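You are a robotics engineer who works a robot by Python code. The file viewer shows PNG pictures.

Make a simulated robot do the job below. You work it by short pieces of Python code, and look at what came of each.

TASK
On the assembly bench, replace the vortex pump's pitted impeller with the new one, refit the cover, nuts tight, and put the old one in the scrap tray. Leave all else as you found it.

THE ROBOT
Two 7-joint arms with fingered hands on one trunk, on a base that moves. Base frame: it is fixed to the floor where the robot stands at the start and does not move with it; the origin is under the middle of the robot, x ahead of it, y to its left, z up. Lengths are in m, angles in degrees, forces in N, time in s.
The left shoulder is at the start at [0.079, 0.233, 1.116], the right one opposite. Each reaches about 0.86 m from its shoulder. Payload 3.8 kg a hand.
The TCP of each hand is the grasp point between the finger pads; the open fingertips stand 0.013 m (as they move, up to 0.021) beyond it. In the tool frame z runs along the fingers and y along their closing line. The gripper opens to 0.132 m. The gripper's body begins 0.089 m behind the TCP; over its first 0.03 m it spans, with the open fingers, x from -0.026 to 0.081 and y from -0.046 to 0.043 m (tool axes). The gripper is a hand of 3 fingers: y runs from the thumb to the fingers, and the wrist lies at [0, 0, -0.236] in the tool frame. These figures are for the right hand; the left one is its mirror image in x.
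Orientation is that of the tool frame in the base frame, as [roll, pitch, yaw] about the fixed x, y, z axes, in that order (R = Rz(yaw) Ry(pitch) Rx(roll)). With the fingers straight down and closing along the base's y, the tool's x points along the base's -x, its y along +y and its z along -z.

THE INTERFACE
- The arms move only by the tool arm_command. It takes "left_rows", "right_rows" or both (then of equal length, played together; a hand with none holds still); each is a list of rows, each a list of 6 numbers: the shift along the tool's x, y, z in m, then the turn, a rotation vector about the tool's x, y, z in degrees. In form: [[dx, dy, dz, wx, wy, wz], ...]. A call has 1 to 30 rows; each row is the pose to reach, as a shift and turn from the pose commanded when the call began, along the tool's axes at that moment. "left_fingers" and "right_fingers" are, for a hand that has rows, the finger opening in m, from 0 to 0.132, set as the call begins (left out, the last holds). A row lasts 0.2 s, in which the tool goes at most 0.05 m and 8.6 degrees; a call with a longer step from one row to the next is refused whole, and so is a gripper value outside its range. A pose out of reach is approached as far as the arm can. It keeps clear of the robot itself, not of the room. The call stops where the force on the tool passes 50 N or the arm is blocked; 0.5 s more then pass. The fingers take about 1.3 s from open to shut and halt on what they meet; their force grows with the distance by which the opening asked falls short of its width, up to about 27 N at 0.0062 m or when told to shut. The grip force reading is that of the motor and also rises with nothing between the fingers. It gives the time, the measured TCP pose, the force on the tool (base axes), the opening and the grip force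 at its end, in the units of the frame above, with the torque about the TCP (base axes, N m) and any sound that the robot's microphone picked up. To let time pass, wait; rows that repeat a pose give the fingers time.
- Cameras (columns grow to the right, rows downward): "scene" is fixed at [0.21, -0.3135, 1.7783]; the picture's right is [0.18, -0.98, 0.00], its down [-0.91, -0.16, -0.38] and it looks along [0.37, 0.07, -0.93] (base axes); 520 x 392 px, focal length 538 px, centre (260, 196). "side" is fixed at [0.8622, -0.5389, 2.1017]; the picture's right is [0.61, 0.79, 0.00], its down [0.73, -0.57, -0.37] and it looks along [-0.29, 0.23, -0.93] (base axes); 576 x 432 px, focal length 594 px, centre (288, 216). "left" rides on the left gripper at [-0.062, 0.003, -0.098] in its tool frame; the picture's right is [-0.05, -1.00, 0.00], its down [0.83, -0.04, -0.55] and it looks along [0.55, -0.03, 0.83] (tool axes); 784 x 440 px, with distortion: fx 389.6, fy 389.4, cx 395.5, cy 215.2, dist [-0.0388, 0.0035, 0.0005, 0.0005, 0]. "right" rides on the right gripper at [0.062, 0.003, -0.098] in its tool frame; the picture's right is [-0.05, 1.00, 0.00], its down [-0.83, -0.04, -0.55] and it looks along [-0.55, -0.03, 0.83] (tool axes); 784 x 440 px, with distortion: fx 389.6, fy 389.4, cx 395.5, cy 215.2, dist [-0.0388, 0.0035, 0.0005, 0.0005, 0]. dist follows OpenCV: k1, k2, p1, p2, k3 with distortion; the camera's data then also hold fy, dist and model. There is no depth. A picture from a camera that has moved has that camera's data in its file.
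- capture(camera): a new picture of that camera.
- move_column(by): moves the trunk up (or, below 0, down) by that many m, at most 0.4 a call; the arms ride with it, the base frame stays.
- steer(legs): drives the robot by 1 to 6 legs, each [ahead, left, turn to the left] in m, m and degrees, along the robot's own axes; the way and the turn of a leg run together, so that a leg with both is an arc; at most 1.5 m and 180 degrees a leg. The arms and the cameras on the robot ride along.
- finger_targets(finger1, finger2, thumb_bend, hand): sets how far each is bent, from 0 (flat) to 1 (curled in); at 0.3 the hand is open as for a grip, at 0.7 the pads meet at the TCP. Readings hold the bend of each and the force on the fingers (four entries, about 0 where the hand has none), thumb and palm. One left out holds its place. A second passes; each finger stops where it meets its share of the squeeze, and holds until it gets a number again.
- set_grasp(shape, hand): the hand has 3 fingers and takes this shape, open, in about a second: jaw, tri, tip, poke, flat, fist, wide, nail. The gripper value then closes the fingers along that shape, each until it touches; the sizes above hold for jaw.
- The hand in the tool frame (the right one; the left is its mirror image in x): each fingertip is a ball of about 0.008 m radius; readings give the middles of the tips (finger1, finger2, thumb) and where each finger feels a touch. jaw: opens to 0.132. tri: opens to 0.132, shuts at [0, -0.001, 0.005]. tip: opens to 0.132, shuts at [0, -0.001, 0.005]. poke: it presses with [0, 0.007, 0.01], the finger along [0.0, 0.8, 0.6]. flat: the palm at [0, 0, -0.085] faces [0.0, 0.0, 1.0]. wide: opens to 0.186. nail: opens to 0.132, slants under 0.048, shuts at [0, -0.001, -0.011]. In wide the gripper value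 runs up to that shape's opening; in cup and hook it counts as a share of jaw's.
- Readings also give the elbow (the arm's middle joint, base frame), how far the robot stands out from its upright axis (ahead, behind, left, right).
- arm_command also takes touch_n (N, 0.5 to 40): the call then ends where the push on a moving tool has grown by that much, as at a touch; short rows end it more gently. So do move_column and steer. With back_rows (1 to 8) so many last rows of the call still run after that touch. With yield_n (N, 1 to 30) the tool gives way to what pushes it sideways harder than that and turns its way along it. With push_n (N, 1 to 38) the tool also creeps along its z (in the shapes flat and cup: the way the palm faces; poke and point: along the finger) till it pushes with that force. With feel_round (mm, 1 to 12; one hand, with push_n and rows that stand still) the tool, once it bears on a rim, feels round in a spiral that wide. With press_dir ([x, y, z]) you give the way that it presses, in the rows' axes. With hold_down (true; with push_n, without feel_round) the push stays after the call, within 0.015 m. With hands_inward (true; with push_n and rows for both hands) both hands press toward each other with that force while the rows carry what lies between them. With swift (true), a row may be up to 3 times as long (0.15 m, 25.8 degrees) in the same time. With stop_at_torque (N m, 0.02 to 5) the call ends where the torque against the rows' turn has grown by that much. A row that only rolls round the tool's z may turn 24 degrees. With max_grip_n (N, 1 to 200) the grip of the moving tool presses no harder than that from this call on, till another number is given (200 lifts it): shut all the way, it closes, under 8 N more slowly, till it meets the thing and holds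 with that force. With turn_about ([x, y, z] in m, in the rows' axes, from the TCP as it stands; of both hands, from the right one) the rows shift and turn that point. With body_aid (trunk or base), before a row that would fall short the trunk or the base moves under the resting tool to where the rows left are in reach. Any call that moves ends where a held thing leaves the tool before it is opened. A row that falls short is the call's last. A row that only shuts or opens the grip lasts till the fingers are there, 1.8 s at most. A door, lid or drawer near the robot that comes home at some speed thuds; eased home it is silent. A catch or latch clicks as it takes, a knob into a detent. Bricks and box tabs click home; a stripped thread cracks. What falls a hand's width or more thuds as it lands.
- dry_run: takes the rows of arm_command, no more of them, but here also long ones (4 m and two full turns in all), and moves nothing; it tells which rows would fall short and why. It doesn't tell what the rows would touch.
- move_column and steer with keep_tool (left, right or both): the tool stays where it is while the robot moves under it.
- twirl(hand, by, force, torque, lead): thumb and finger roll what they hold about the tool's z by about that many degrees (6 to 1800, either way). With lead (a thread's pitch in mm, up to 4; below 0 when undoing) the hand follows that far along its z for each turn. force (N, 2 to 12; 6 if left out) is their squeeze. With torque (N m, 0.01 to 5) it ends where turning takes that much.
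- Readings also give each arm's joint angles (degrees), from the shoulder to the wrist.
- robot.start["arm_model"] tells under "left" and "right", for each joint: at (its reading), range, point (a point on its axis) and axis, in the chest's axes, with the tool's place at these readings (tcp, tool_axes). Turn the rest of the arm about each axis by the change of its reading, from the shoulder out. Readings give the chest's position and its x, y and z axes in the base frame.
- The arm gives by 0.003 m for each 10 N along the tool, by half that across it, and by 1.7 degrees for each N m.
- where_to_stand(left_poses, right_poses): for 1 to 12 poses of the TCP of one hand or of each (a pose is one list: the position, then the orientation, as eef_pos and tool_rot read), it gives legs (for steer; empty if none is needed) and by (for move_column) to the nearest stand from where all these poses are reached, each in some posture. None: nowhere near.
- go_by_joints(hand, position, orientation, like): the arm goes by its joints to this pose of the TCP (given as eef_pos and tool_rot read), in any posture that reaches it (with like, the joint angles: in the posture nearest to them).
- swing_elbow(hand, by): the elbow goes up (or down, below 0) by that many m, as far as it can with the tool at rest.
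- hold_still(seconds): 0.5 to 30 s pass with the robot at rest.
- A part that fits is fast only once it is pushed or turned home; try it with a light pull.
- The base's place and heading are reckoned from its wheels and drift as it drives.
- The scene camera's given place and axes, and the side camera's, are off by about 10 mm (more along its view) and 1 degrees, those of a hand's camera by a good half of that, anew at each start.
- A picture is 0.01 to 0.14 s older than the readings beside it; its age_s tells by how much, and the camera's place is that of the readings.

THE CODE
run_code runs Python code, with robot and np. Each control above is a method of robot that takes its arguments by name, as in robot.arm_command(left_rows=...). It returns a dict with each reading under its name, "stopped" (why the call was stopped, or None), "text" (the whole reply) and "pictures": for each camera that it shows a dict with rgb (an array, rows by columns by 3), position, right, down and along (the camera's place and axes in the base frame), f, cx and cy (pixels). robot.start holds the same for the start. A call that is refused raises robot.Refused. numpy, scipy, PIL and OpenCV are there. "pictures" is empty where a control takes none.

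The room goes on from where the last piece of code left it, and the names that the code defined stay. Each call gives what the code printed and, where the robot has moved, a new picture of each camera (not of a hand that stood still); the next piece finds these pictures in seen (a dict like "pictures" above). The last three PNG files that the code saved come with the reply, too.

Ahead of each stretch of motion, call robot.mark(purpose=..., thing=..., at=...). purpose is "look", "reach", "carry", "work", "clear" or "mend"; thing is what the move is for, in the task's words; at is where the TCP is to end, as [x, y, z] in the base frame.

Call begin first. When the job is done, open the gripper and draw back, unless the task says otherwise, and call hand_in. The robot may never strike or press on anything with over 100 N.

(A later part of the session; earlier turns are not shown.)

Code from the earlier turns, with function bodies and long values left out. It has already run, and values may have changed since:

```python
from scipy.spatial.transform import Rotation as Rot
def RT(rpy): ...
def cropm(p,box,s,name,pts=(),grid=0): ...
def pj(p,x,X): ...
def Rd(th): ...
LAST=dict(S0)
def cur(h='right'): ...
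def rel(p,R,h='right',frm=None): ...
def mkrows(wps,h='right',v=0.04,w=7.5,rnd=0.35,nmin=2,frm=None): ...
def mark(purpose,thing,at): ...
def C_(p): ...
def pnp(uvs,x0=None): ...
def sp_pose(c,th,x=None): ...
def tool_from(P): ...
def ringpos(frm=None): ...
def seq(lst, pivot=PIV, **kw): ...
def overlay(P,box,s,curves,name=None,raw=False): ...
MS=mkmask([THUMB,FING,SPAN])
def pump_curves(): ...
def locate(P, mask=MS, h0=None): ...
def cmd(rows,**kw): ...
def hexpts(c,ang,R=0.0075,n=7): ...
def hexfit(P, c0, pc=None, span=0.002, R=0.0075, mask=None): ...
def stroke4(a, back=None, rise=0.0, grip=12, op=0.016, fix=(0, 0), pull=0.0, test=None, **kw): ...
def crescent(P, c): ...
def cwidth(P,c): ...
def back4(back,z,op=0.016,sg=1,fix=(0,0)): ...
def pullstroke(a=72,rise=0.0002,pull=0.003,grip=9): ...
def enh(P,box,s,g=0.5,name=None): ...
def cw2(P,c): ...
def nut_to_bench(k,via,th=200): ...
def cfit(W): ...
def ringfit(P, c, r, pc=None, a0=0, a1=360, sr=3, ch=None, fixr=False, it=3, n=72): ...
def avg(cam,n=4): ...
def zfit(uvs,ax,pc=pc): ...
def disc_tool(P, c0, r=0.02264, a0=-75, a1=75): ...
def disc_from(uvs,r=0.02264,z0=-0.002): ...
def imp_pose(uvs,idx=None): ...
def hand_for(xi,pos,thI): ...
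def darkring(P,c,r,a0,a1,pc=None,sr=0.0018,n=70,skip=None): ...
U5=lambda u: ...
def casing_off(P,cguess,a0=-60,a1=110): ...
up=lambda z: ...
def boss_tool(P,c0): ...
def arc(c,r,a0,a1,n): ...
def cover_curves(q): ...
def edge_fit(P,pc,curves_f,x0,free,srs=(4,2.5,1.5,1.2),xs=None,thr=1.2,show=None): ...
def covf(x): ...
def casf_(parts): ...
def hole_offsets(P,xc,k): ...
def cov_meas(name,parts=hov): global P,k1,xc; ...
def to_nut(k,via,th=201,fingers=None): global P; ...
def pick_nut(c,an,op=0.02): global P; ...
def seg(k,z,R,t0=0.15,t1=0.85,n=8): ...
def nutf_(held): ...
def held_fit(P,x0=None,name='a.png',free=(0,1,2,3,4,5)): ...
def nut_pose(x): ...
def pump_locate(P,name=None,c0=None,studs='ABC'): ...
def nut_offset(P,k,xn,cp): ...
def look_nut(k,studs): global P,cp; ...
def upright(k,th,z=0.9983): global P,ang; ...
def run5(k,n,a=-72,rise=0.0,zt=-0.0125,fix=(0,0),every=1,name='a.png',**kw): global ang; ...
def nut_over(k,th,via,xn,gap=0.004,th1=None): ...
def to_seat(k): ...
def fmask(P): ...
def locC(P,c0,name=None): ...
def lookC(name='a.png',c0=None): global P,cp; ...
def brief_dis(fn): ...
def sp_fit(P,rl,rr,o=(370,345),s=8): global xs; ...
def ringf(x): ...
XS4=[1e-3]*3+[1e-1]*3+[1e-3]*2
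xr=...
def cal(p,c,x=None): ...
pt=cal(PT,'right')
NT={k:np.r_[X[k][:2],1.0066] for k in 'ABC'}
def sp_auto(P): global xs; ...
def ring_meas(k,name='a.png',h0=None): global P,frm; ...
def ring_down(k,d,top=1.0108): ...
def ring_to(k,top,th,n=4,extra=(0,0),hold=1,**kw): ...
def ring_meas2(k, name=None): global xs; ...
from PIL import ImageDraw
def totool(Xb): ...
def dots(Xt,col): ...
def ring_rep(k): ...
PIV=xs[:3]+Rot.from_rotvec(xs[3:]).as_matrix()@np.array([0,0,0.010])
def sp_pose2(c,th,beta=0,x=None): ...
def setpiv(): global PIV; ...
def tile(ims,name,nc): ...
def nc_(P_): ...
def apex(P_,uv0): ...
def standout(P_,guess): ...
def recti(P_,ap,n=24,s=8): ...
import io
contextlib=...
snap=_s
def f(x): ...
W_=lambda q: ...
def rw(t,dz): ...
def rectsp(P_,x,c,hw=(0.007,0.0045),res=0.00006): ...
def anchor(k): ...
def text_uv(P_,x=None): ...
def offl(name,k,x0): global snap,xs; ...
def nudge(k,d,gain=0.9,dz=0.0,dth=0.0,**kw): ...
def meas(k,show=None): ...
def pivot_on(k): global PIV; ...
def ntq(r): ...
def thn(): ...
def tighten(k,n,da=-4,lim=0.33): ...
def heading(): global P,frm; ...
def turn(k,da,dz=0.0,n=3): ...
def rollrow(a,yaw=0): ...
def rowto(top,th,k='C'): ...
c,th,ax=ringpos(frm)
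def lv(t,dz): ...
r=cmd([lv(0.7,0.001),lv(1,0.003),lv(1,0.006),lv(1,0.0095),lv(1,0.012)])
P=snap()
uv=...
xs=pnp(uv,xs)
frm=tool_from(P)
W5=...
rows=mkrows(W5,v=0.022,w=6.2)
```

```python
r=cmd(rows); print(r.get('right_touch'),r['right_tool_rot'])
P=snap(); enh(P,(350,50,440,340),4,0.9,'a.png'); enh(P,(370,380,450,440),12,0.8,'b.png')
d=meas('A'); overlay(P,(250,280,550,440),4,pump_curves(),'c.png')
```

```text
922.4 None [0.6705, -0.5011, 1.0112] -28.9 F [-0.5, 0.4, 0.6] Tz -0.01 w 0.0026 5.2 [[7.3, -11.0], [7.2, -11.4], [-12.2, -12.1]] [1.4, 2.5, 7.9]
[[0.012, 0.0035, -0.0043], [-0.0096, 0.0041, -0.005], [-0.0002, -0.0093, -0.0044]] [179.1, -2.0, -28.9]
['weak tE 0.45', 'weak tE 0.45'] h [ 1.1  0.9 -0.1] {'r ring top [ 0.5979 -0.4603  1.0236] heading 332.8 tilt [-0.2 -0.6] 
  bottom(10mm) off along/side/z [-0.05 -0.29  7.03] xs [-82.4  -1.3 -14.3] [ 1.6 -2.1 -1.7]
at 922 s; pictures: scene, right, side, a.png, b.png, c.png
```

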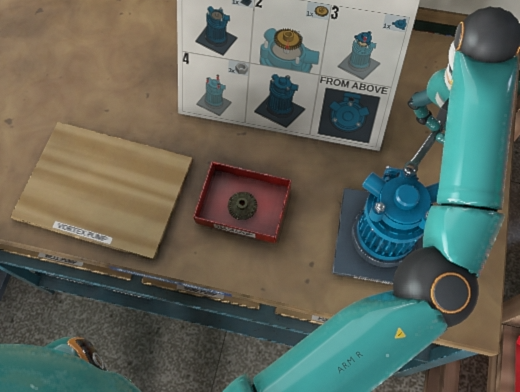

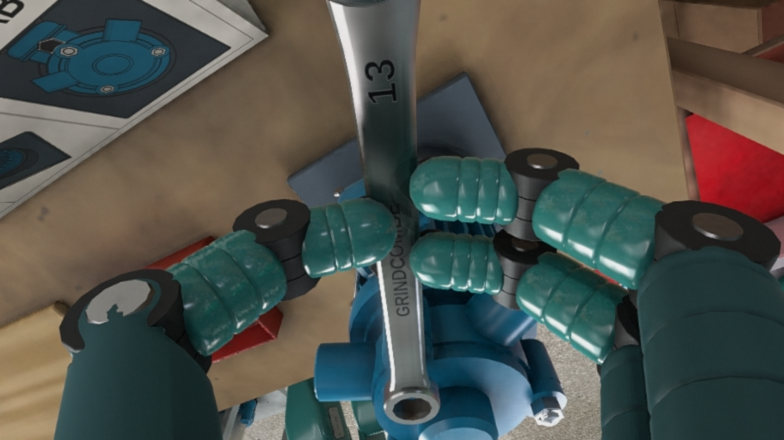

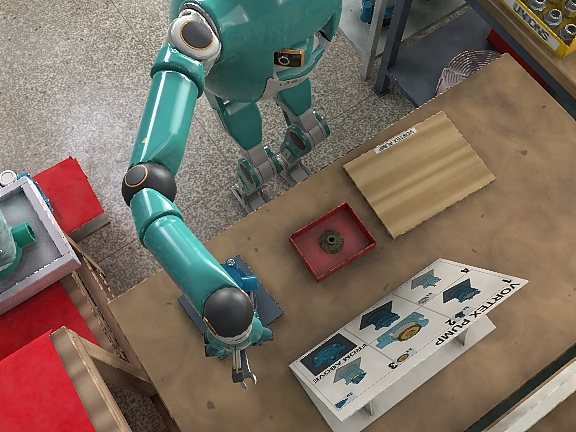

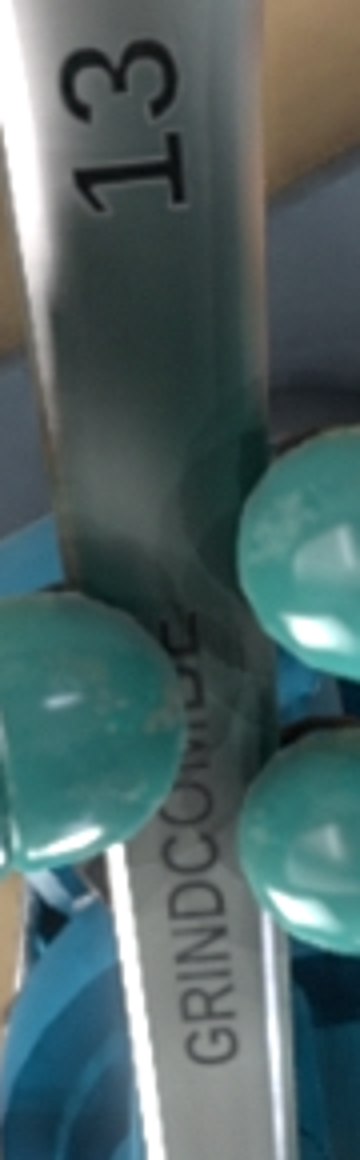

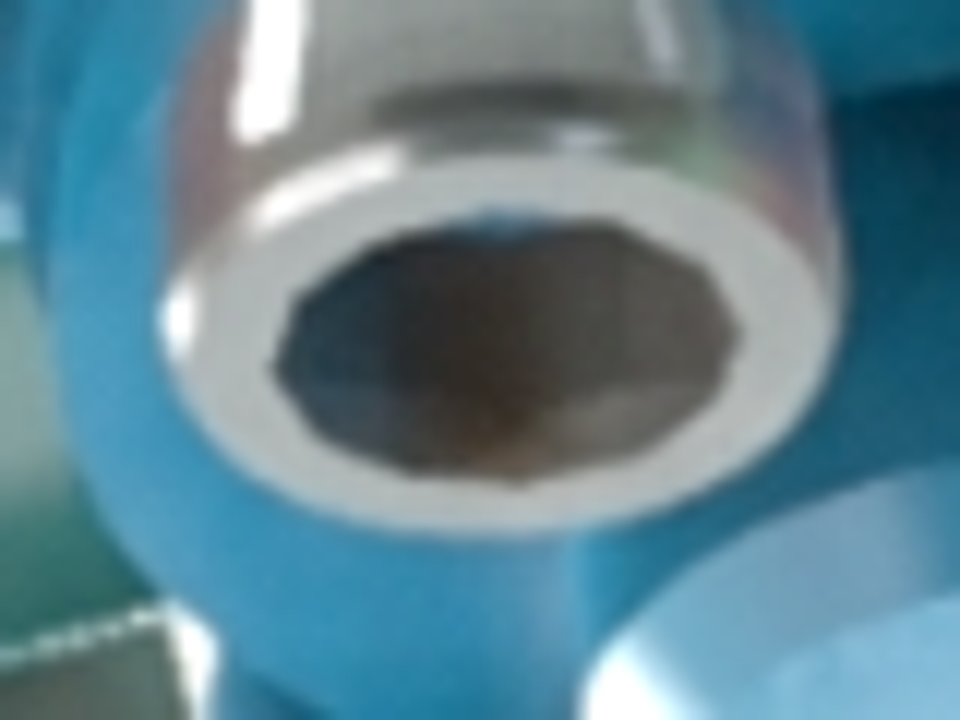

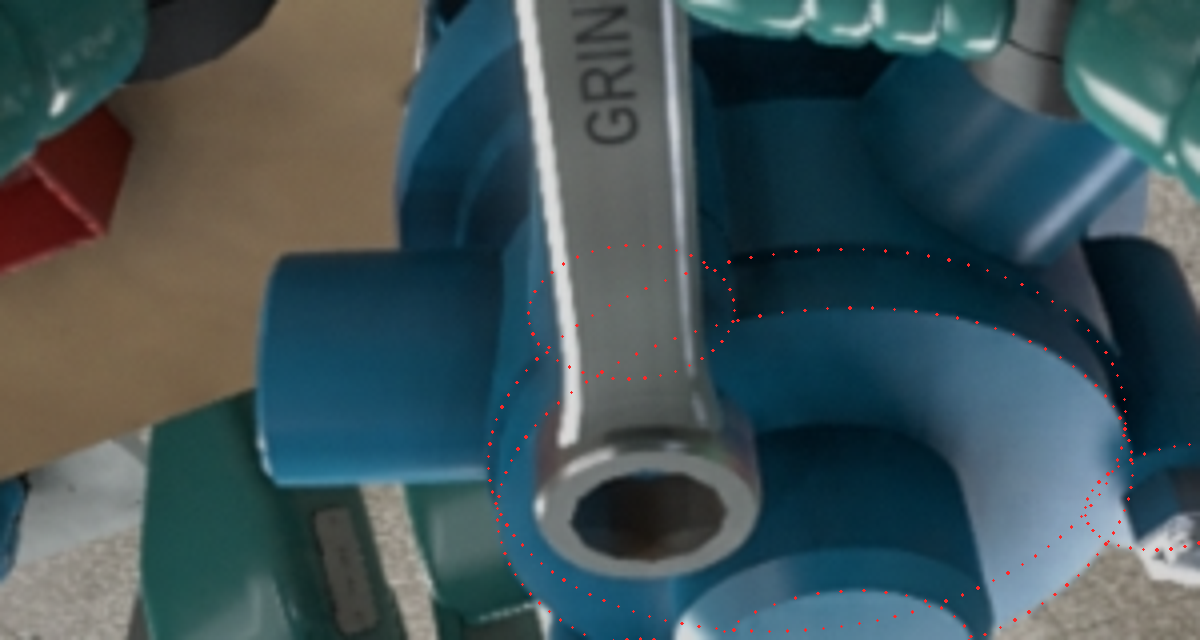

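```python
Q=dict(P); Q['rgb']=avg('right',4)['rgb']; hC=hexfit(Q,NT['C'],span=0.002); print('nut C',hC)
cropm(Q,(520,385,580,435),12,'a.png',list(pj(C_(Q),np.zeros(6),hexpts(hC[0],hC[1]))))
mark('work','spanner ring onto cover nut',cur()[0]-[0,0,0.012])
r=ring_to('A',1.0177,333.0,n=3,hold=1); print(r.get('right_touch')); d=meas('A')
```

```text
nut C (array([ 0.5318, -0.4975,  1.0066]), np.float64(50.58491835403028), np.float64(0.21003380619912737))
923.4 None [0.6694, -0.5011, 1.006] -28.3 F [0.1, 0.2, -0.3] Tz 0.0 w 0.0026 5.1 [[7.3, -11.0], [7.2, -11.4], [-12.2, -12.1]] [1.4, 2.6, 8.0]
[[0.0118, 0.0031, -0.0038], [-0.0088, 0.0032, -0.0045], [-0.0006, -0.0088, -0.0047]]
['weak tE 0.48', 'weak tE 0.48'] h [0.2 0.3 0.6] {'rim' ring top [ 0.5976 -0.46    1.0172] heading 333.4 tilt [ 0.1 -0.2] 
  bottom(10mm) off along/side/z [ 0.29 -0.18  0.56] xs [-82.4  -1.3 -14.3] [ 1.7 -2.1 -1.7]
at 923 s; pictures: scene, right, side, a.png
```

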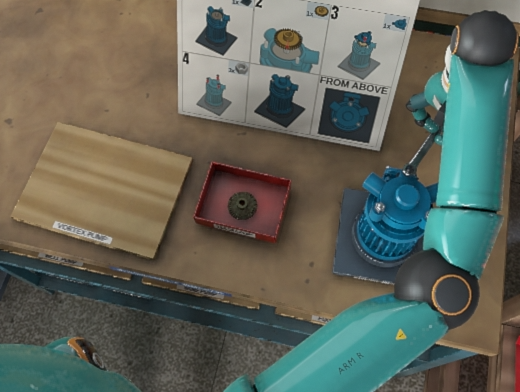

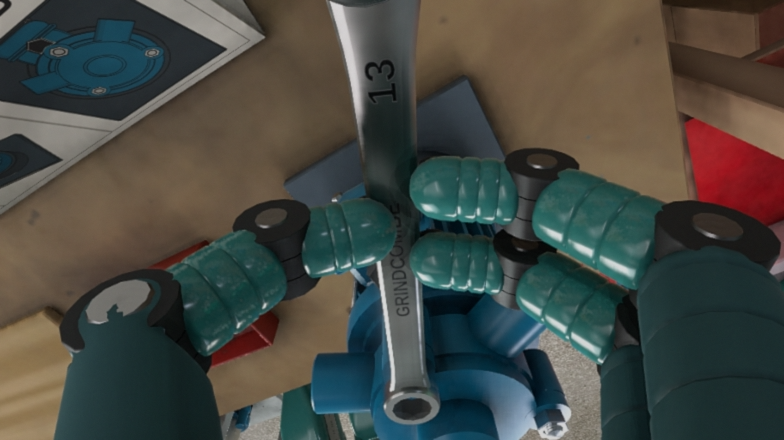

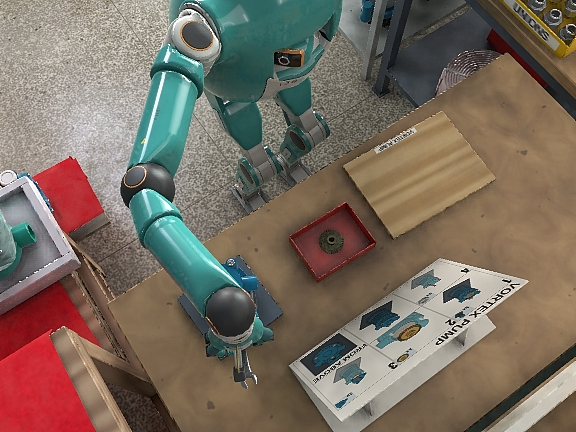

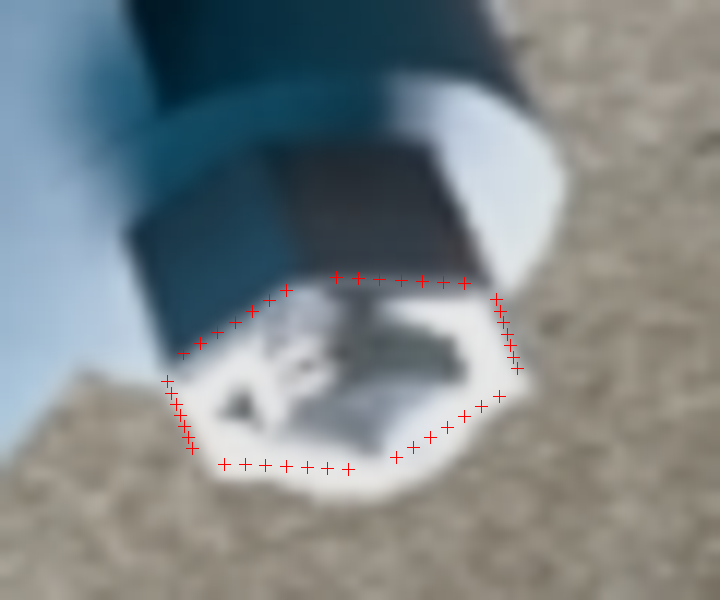

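```python
setpiv(); e=d[:2]*0.8
r=seq([([*e,0],-0.3),([*e,-0.0008],-0.3),([*e,-0.0018],-0.3),([*e,-0.0027],-0.3),([*e,-0.0027],-0.3)],pivot=PIV); print(r.get('right_touch'))
d=meas('A','a.png')
```

```text
t 924.5 stop None | eef_pos=[0.669, -0.5001, 1.0038] tool_rot=[178.6, -2.2, -28.7] wrist_force=[0.1, -0.2, -0.7] ft_torque=[0.0, 0.0, 0.0] grip_width=0.0023 grasp_force=4.7
    right joints allow a turn about the tool's z of: [230.0, -110.0]
[[0.0115, 0.0032, -0.0034], [-0.0098, 0.0019, -0.0047], [-0.0005, -0.0074, -0.005]]
['weak tE 0.35', 'weak tE 0.34'] h [ 0.5 -0.   0.4] {'r ring top [ 0.5987 -0.4609  1.015 ] heading 333.2 tilt [1.2 1.4] nu
  bottom(10mm) off along/side/z [-1.32 -0.78 -1.56] xs [-81.5  -1.1 -14.5] [ 0.1 -1.  -1.9]
at 925 s; pictures: scene, side, a.png
```

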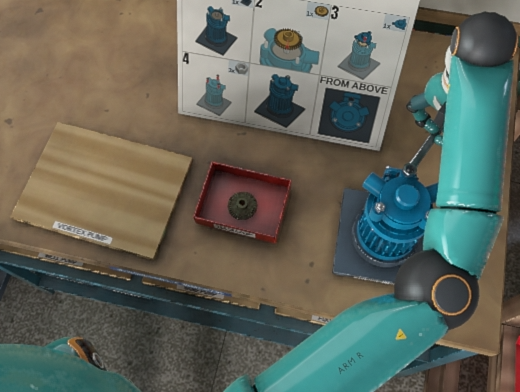

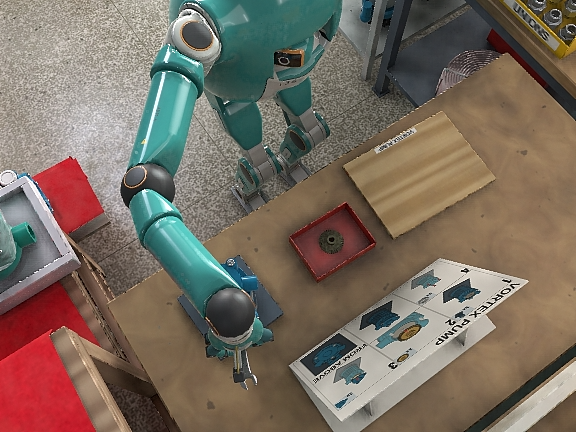

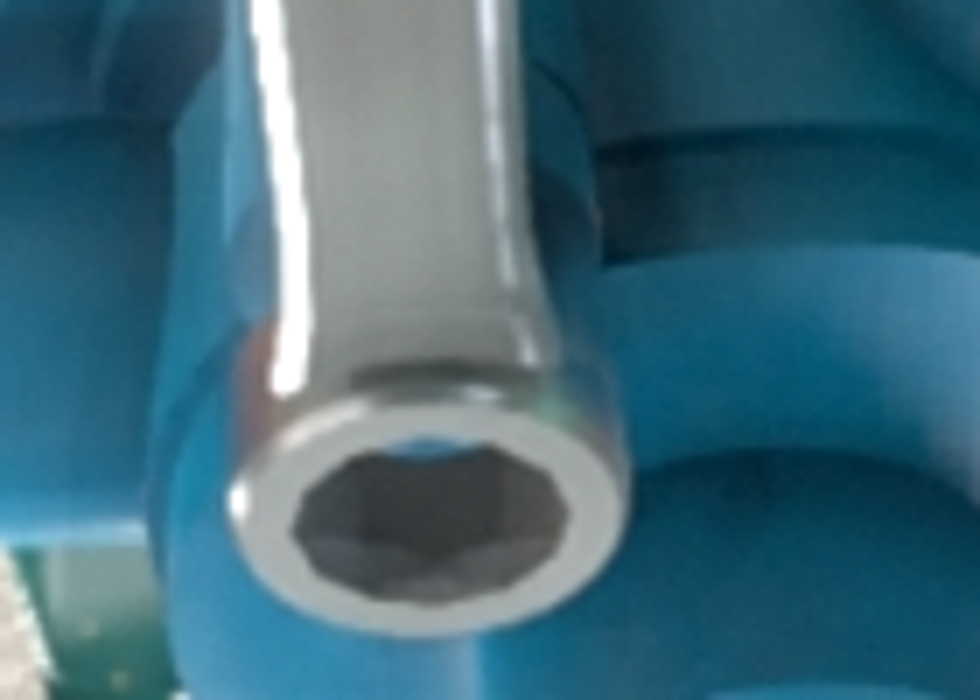

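```python
_text_uv=text_uv
def text_uv(P_,x=None):
    with contextlib.redirect_stdout(io.StringIO()) as f_: o=_text_uv(P_,x)
    for l in f_.getvalue().split('\n'):
        if 'weak' in l and float(l.split()[2])<0.6: o.pop(l.split()[1]); print(l)
    return o
def meas(k,show=None,search=True):
    global xs
    Q=snap(); Q['rgb']=avg('right',3)['rgb']; global snap_
    if search:
        best=None
        for dz in np.arange(-0.005,0.0051,0.001):
            x0=np.r_[xs,xr[6:]]; x0[2]+=dz; x0[4]+=dz/0.0825; x,*st=edge_fit(Q,pt,ringf,x0,[0,1,3],srs=(2,1.5),xs=XS4,thr=2.0); sc=st[0]-60*st[2]-abs(x[0]-xs[0])*3000-abs(x[3]-xs[3])*30
            if best is None or sc>best[0]: best=(sc,x,st)
        xs=best[1][:6]
    global P,frm
    P=Q
    with contextlib.redirect_stdout(io.StringIO()) as f_:
        sp_auto(P); sp_auto(P); sp_auto(P); locate(P,MS)
    frm=tool_from(P); c,th,ax=ringpos(frm); L_=f_.getvalue().strip().split('\n')
    print(sorted(set(l[:8] for l in L_ if 'weak' in l)),L_[-2][-42:],L_[-1][:120]); print('ring top',np.round(c,4),'heading',th,'tilt',np.round(np.degrees(Rd(th).T@ax)[:2],1))
    if show:
        im=enh(P,(350,340,490,440),8,0.85,None); dr=ImageDraw.Draw(im)
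        for u,v in np.vstack([pj(pt,np.zeros(6),ringf(np.r_[xs,xr[6:]])[0])]): dr.ellipse([(u-350)*8-1.5,(v-340)*8-1.5,(u-350)*8+1.5,(v-340)*8+1.5],fill='lime')
        for cv in pump_curves():
            for u,v in pj(C_(P),np.zeros(6),cv): dr.ellipse([(u-350)*8-1.5,(v-340)*8-1.5,(u-350)*8+1.5,(v-340)*8+1.5],fill='red')
        im.save(show)
    return ring_rep(k)
xs=np.array([-0.0824,-0.0013,-0.0165,0.03,-0.06,-0.03]); d=meas('A','a.png')
```

```text
['weak tE ']  [-0.   0.  -0.  -0.   0.1 -0.  -0.   0. ] h [ 0.5 -0.   0.4] {'rim': (36, 0.19), 'groove': (7, 0.53), 'lugC': (16, 0.03)}
ring top [ 0.5983 -0.46    1.017 ] heading 332.9 tilt [-1.7  0.2]
  bottom(10mm) off along/side/z [-0.03  0.05  0.44] xs [-82.2  -1.6 -16.6] [ 1.3 -3.9 -1.7]
at 925 s; pictures: a.png
```

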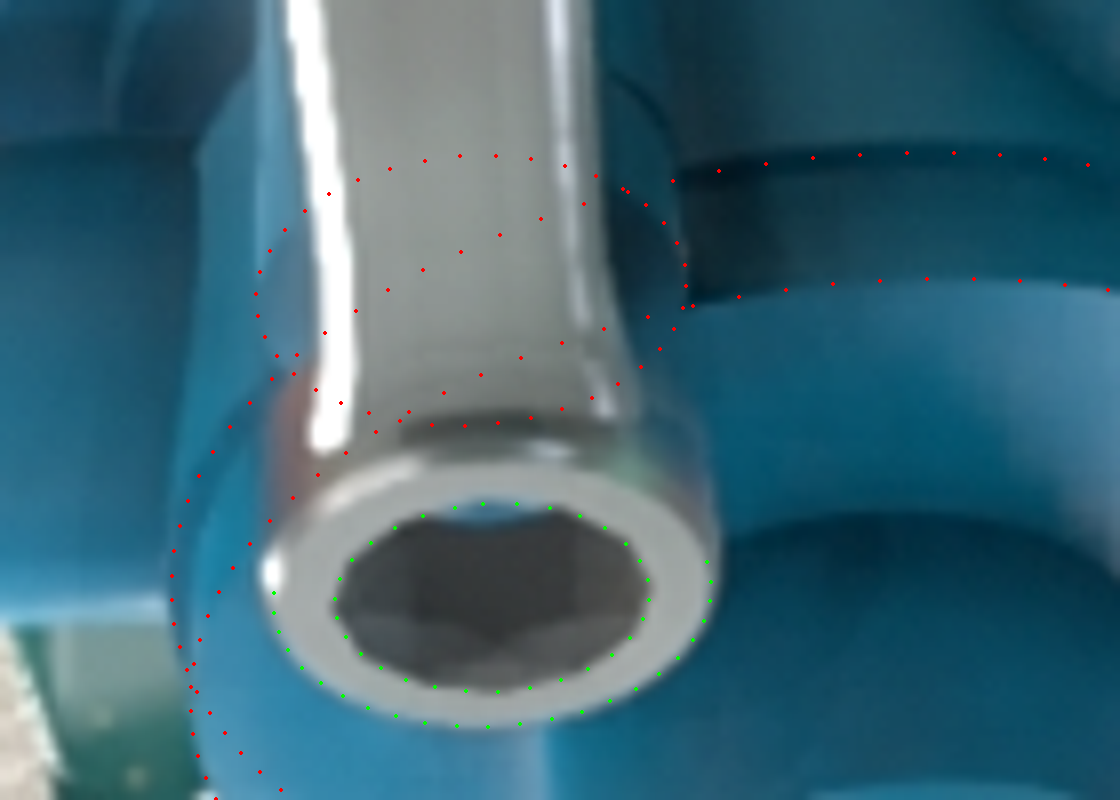

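```python
setpiv(); u_=np.array([np.cos(np.radians(333)),np.sin(np.radians(333))])
r=seq([([*u_*0.0004,0],0),([*u_*0.0008,0],0),([*u_*0.0008,0],0)],pivot=PIV); print(r.get('right_touch'))
d=meas('A','a.png')
```

```text
t 925.2 stop None | eef_pos=[0.669, -0.5002, 1.0035] tool_rot=[178.6, -2.2, -28.7] wrist_force=[-0.7, -0.6, -1.6] ft_torque=[-0.01, 0.0, 0.0] grip_width=0.0023 grasp_force=5.3
    right joints allow a turn about the tool's z of: [230.0, -110.0]
[[0.0121, 0.0036, -0.0038], [-0.0087, 0.0021, -0.0054], [-0.0018, -0.0085, -0.0048]]
['weak tE ']  [-0.   0.  -0.  -0.   0.1 -0.  -0.   0. ] h [ 0.4 -0.1  0.3] {'rim': (35, 0.21), 'groove': (11, 0.52), 'lugC': (16, 0.03)}
ring top [ 0.5985 -0.4601  1.0168] heading 332.8 tilt [-1.7  0.1]
  bottom(10mm) off along/side/z [-0.25  0.04  0.19] xs [-82.2  -1.6 -16.6] [ 1.3 -3.9 -1.6]
at 925 s; pictures: scene, side, a.png
```

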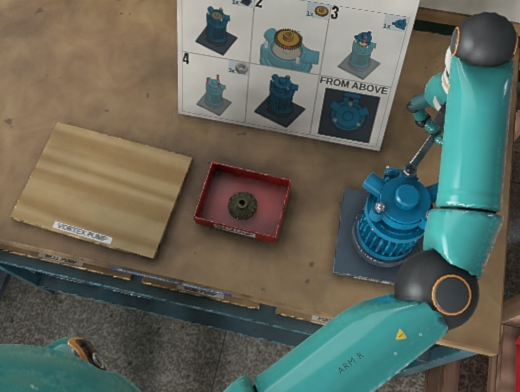

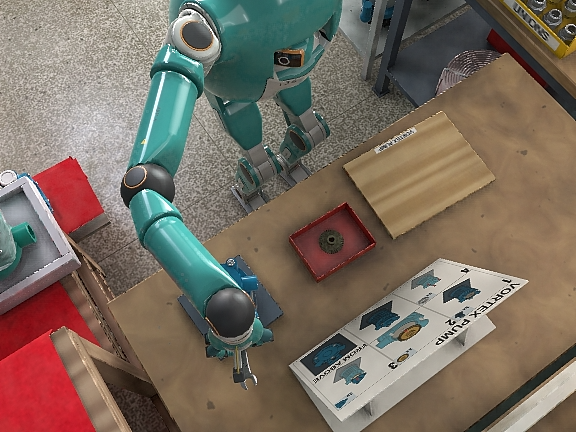

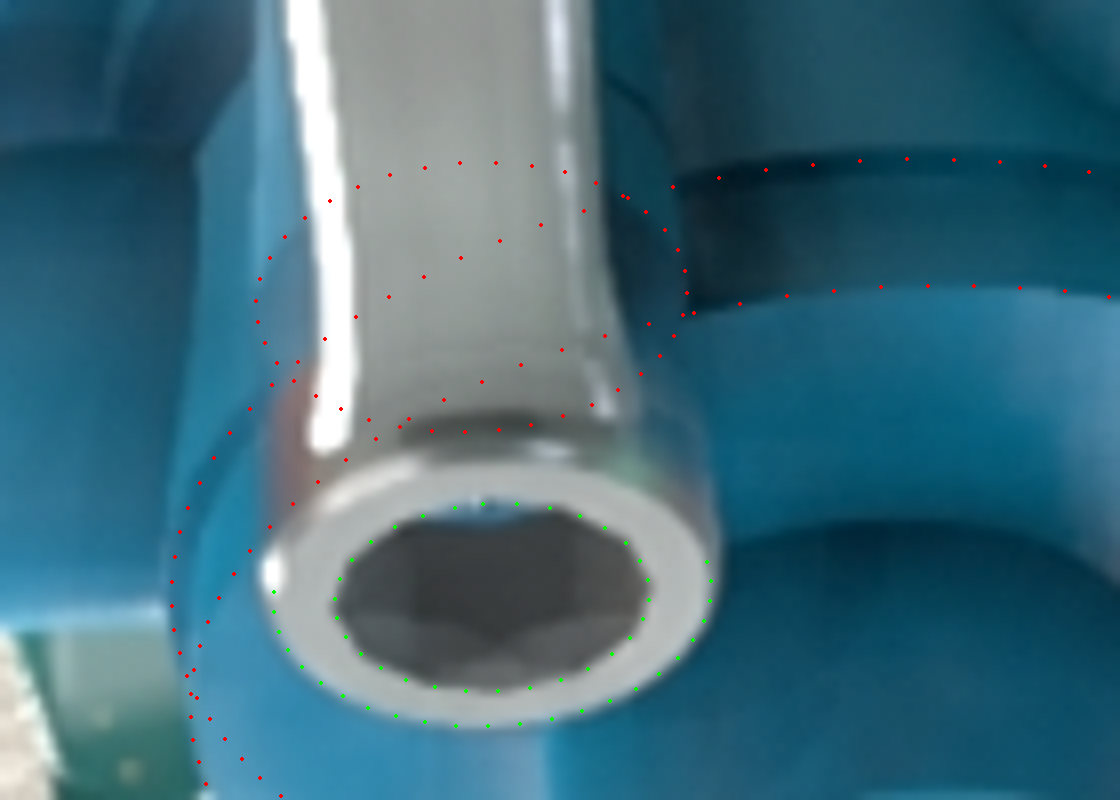

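```python
c,th,ax=ringpos(frm)
def ringrow(dxy,dz,lev=1.0,dth=0):
    c,th,ax=ringpos(frm); tgt=c+np.r_[dxy,dz]
    q=np.array(rel(*sp_pose(tgt,th+dth),frm=frm)); Rn=RT([0,0,dth])@frm[1]; q0=np.array(rel(tgt-Rn@xs[:3],Rn,frm=frm)); return list(map(float,q*lev+q0*(1-lev)))
r=cmd([ringrow(u_*0.0003,-0.0002,0.2),ringrow(u_*0.0003,-0.0008,0.5),ringrow(u_*0.0003,-0.0013,0.6),ringrow(u_*0.0003,-0.0013,0.6)]); print(r.get('right_touch'))
d=meas('A','a.png')
```

```text
926.2 None [0.6712, -0.5019, 1.0021] -28.9 F [0.4, 0.1, -1.4] Tz -0.01 w 0.0023 5.0 [[7.3, -11.0], [7.5, -11.0], [-12.2, -12.1]] [1.1, 2.7, 5.3]
[[0.011, 0.0027, -0.0043], [-0.0093, 0.0018, -0.005], [-0.001, -0.008, -0.0049]]
['weak tE ']  [-0.   0.  -0.  -0.   0.1 -0.  -0.   0. ] h [ 0.6  1.5 -0. ] {'rim': (38, 0.16), 'groove': (9, 0.5), 'lugC': (16, 0.05)}
ring top [ 0.5991 -0.4605  1.0159] heading 332.8 tilt [-1.   0.2]
  bottom(10mm) off along/side/z [-1.09 -0.05 -0.74] xs [-82.2  -1.6 -16.6] [ 1.3 -3.9 -1.6]
at 926 s; pictures: scene, side, a.png
```

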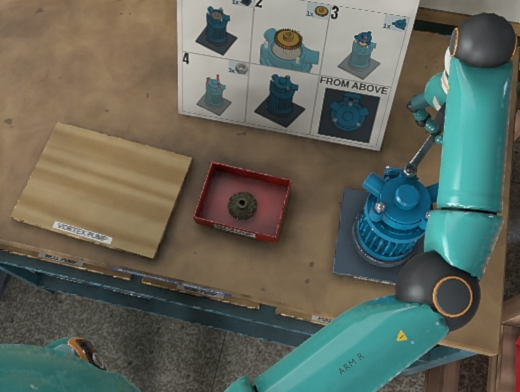

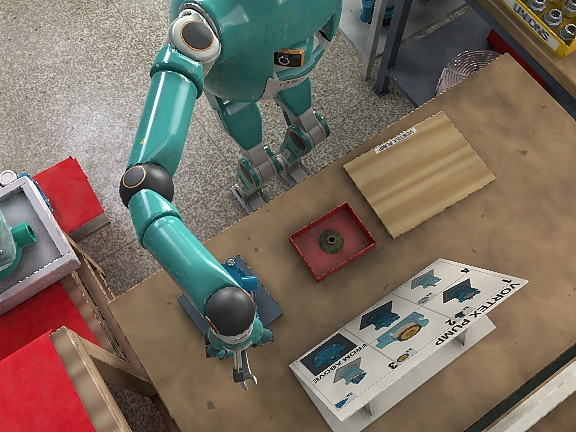

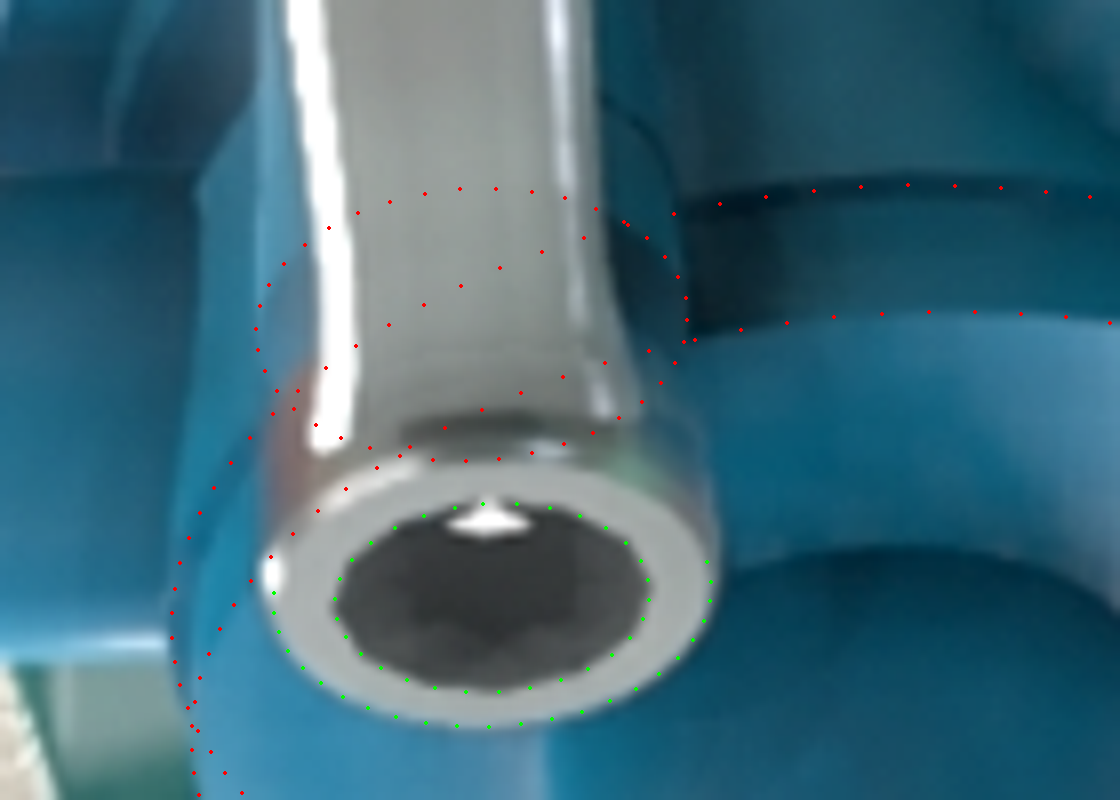

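```python
r=cmd([ringrow(-u_*0.0003,-0.001,0.4),ringrow(-u_*0.0004,-0.0025,0.8),ringrow(-u_*0.0004,-0.004,1),ringrow(-u_*0.0004,-0.004,1)]); print(r.get('right_touch'),r['right_ft_torque'])
d=meas('A','a.png',search=False)
```

```text
927.1 None [0.6721, -0.5035, 1.0011] -29.0 F [0.9, -1.5, 0.4] Tz 0.02 w 0.0 7.6 [[5.7, -10.9], [5.6, -10.6], [-10.1, -12.8]] [2.2, 4.1, 25.0]
[[0.0118, 0.0017, -0.0043], [-0.0116, 0.0001, -0.0064], [0.0017, -0.0099, -0.0049]] [0.06, 0.08, 0.02]
['weak t13', 'weak tE ', 'weak tG '] .3974 -11.3774  -5.2528] [-0. -0.  0.  0.] h [0.4 1.2 0.3] {'rim': (30, 0.06), 'groove': (10, 0.34), 'lugC': (14, 0.14)}
ring top [ 0.5973 -0.4593  1.0122] heading 336.5 tilt [-7.4 -2.2]
  bottom(10mm) off along/side/z [ 2.22  0.67 -4.33] xs [-84.9  -1.7 -16.7] [  3.4 -11.4  -5.3]
at 927 s; pictures: scene, side, a.png
```

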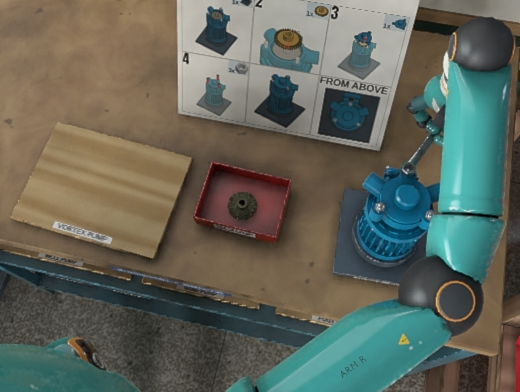

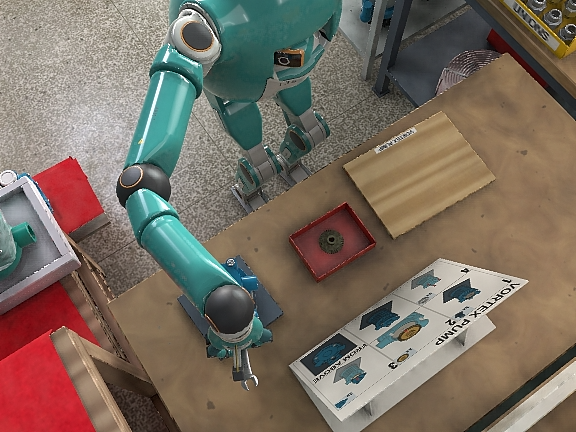

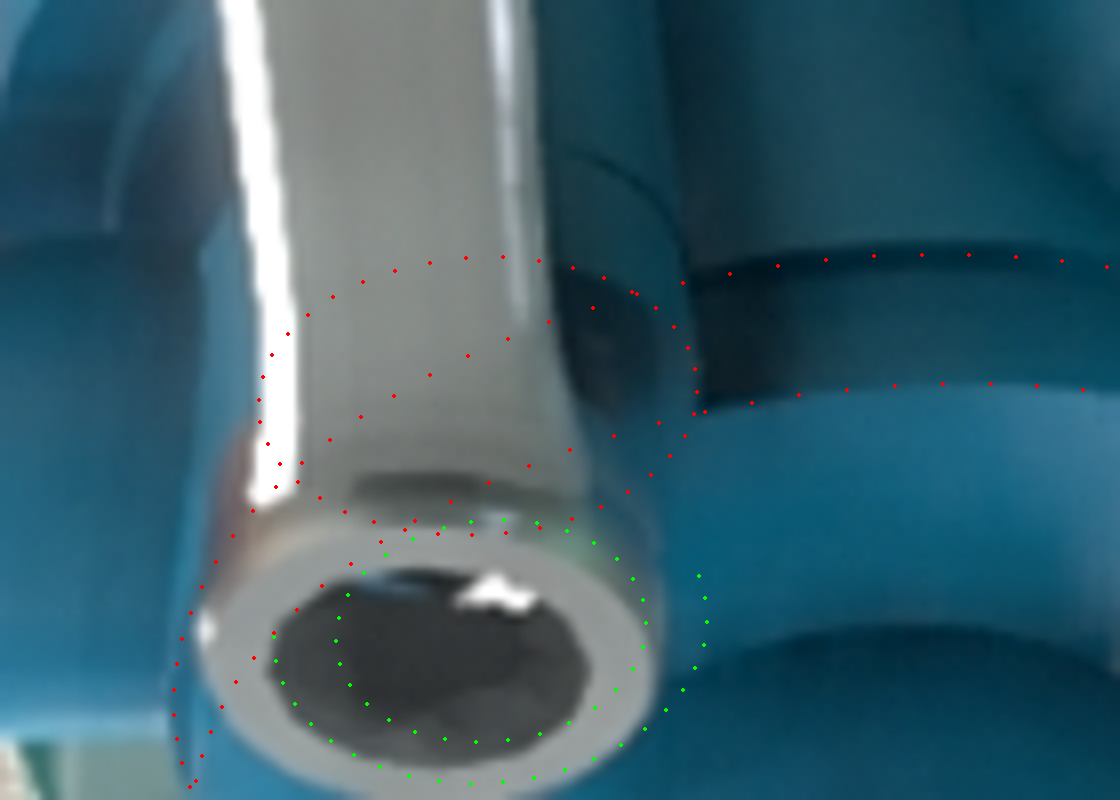

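```python
enh(P,(340,50,440,340),4,0.8,'a.png'); enh(P,(365,380,445,440),12,0.8,'b.png'); enh(P,(280,120,520,330),5,0.8,'c.png')
print(LAST['right_tool_rot'],LAST['right_bend'],LAST['right_fingertips'])
```

```text
[178.6, -4.0, -29.0] [0.75, 0.76, 0.89] [[0.0119, 0.0057, -0.0109], [-0.0122, 0.0056, -0.0106], [0.0002, -0.0101, -0.0128]]
at 927 s; pictures: a.png, b.png, c.png
```

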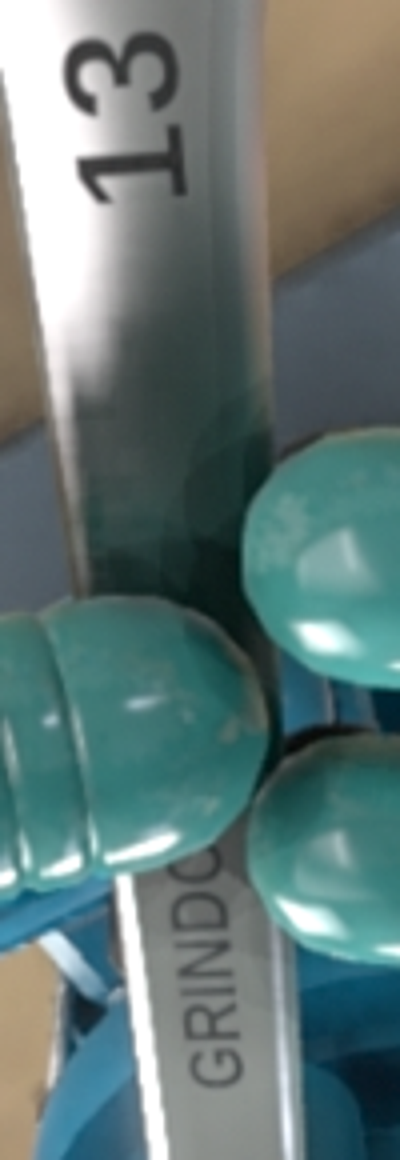

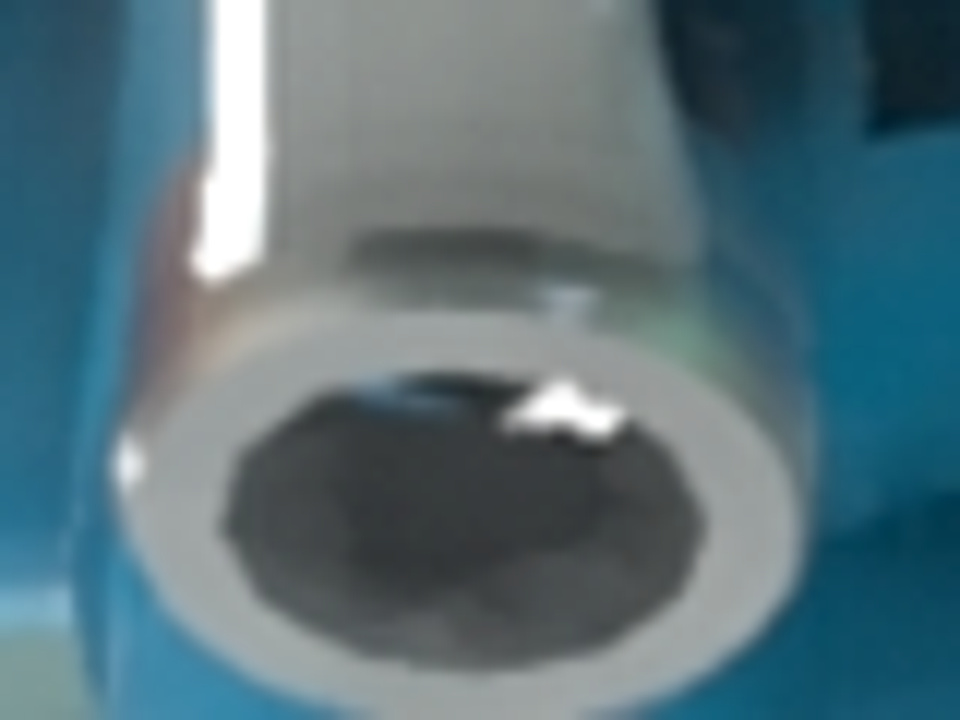

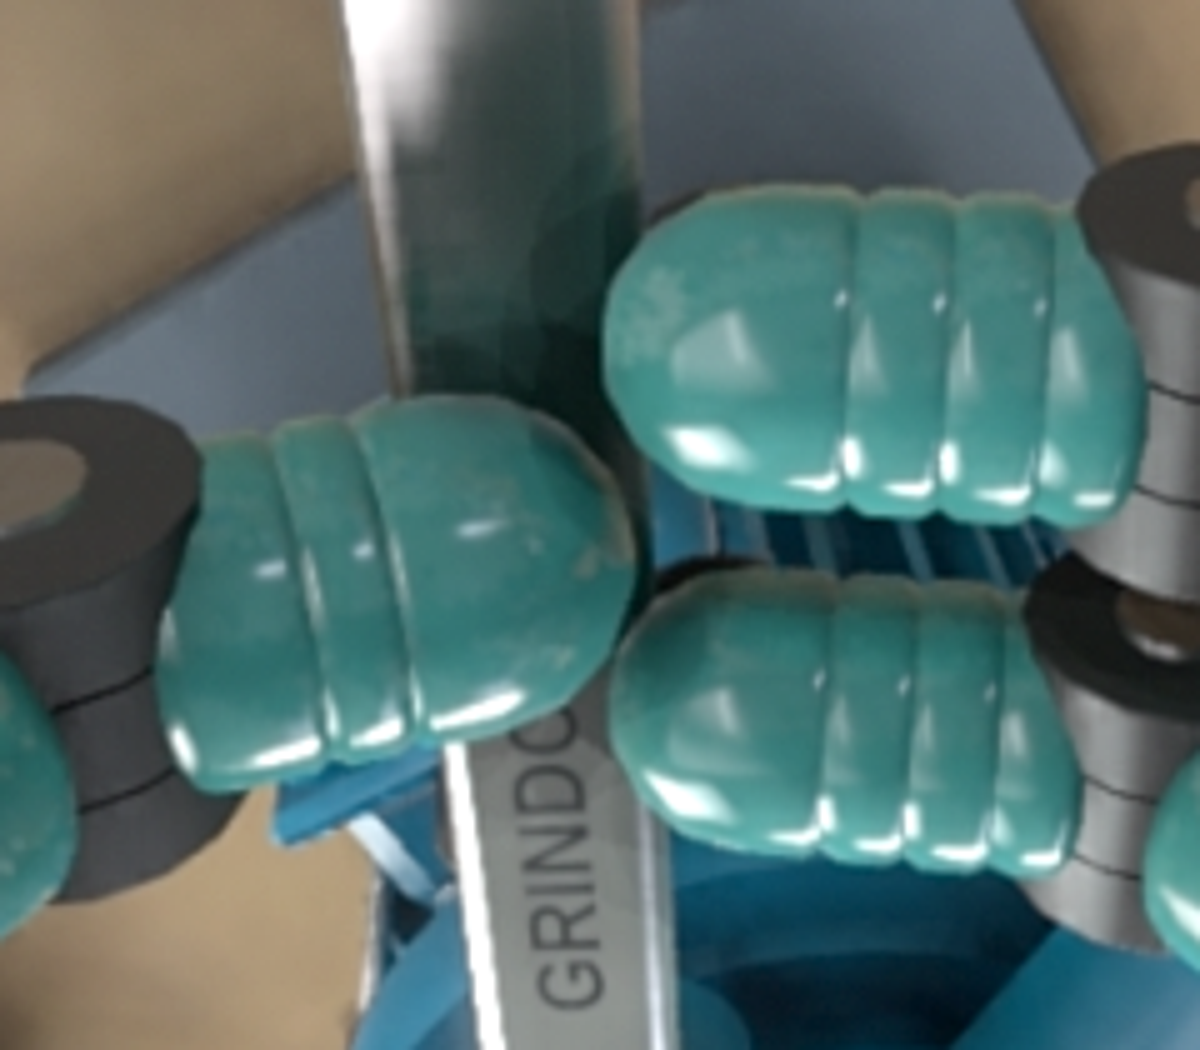

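```python
uv=dict(rl=np.array((365+222/12,380+527/12)),rr=np.array((365+707/12,380+522/12)),tG=np.array((340+217/4,50+1089/4)),t13=np.array((340+127/4,50+121/4)))
xs=pnp(uv,np.array([-0.082,-0.005,-0.02,0,-0.12,0])); d=meas('A','a.png',search=False)
Rm=Rot.from_rotvec(xs[3:]).as_matrix()
for L_ in (0.070,0.082,0.094):
    print(L_,[np.round((xs[:3]+Rm@np.array([L_,y_,0.005]))*1000,1) for y_ in (-0.0068,0.0068)])
```

```text
pnp [-82.0476  -4.6333 -19.8561] [-1.3375 -6.0109 -1.2494] [ 0.8  0.  -0.8  0.   0.   0.1 -0.  -0.1]
['weak tE ']  [-0.   0.  -0.  -0.   0.1 -0.  -0.   0. ] h [0.5 1.3 0.3] {'rim': (30, 0.09), 'groove': (10, 0.4), 'lugC': (14, 0.17)}
ring top [ 0.6012 -0.458   1.0157] heading 332.2 tilt [-2.5  3.8]
  bottom(10mm) off along/side/z [-1.55  2.49 -0.89] xs [-81.8  -4.7 -20.1] [-2.4 -6.3 -1.4]
0.07 [array([-12.9, -12.7,  -7.1]), array([-12.6,   0.8,  -7.7])]
0.082 [array([ -1. , -13. ,  -5.8]), array([-0.7,  0.6, -6.3])]
0.094 [array([ 10.9, -13.3,  -4.4]), array([11.3,  0.3, -5. ])]
at 927 s; pictures: a.png
```

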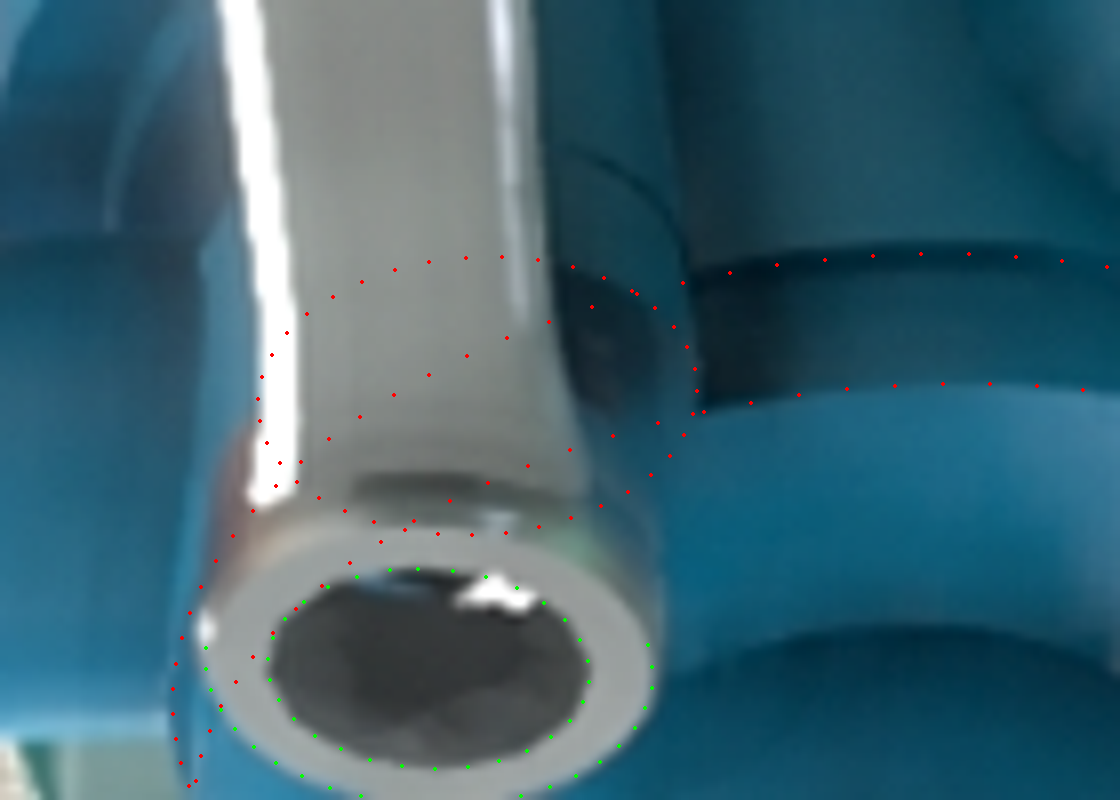

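```python
c,th,ax=ringpos(frm); e=(NT['A']-c)[:2]; e=e-u_*0.0002; print(e)
r=cmd([ringrow(e*t,0,t,(333-th)*t) for t in (0.25,0.5,0.7,0.85,1.0,1.0)]); print(r.get('right_touch'),r['right_ft_torque'])
d=meas('A','a.png')
```

```text
[-0.0034 -0.0018]
928.7 None [0.6687, -0.5027, 1.0034] -28.6 F [-0.1, -0.3, 0.7] Tz -0.01 w 0.0 7.7 [[5.9, -11.6], [4.2, -12.0], [-9.3, -13.0]] [2.5, 4.1, 24.3]
[[0.0143, 0.0002, -0.0043], [-0.0111, 0.0003, -0.0075], [0.0019, -0.0095, -0.0054]] [0.03, 0.08, -0.01]
['weak tE ']  [-0.   0.  -0.  -0.   0.2 -0.  -0.   0. ] h [0.5 0.2 0.7] {'rim': (31, 0.2), 'groove': (11, 0.56), 'lugC': (4, 0.11)}
ring top [ 0.5975 -0.4591  1.016 ] heading 332.8 tilt [-0.9 -2.3]
  bottom(10mm) off along/side/z [ 0.94  0.93 -0.58] xs [-81.6  -4.8 -21.6] [ 0.  -7.3 -1.2]
at 929 s; pictures: scene, right, side, a.png
```

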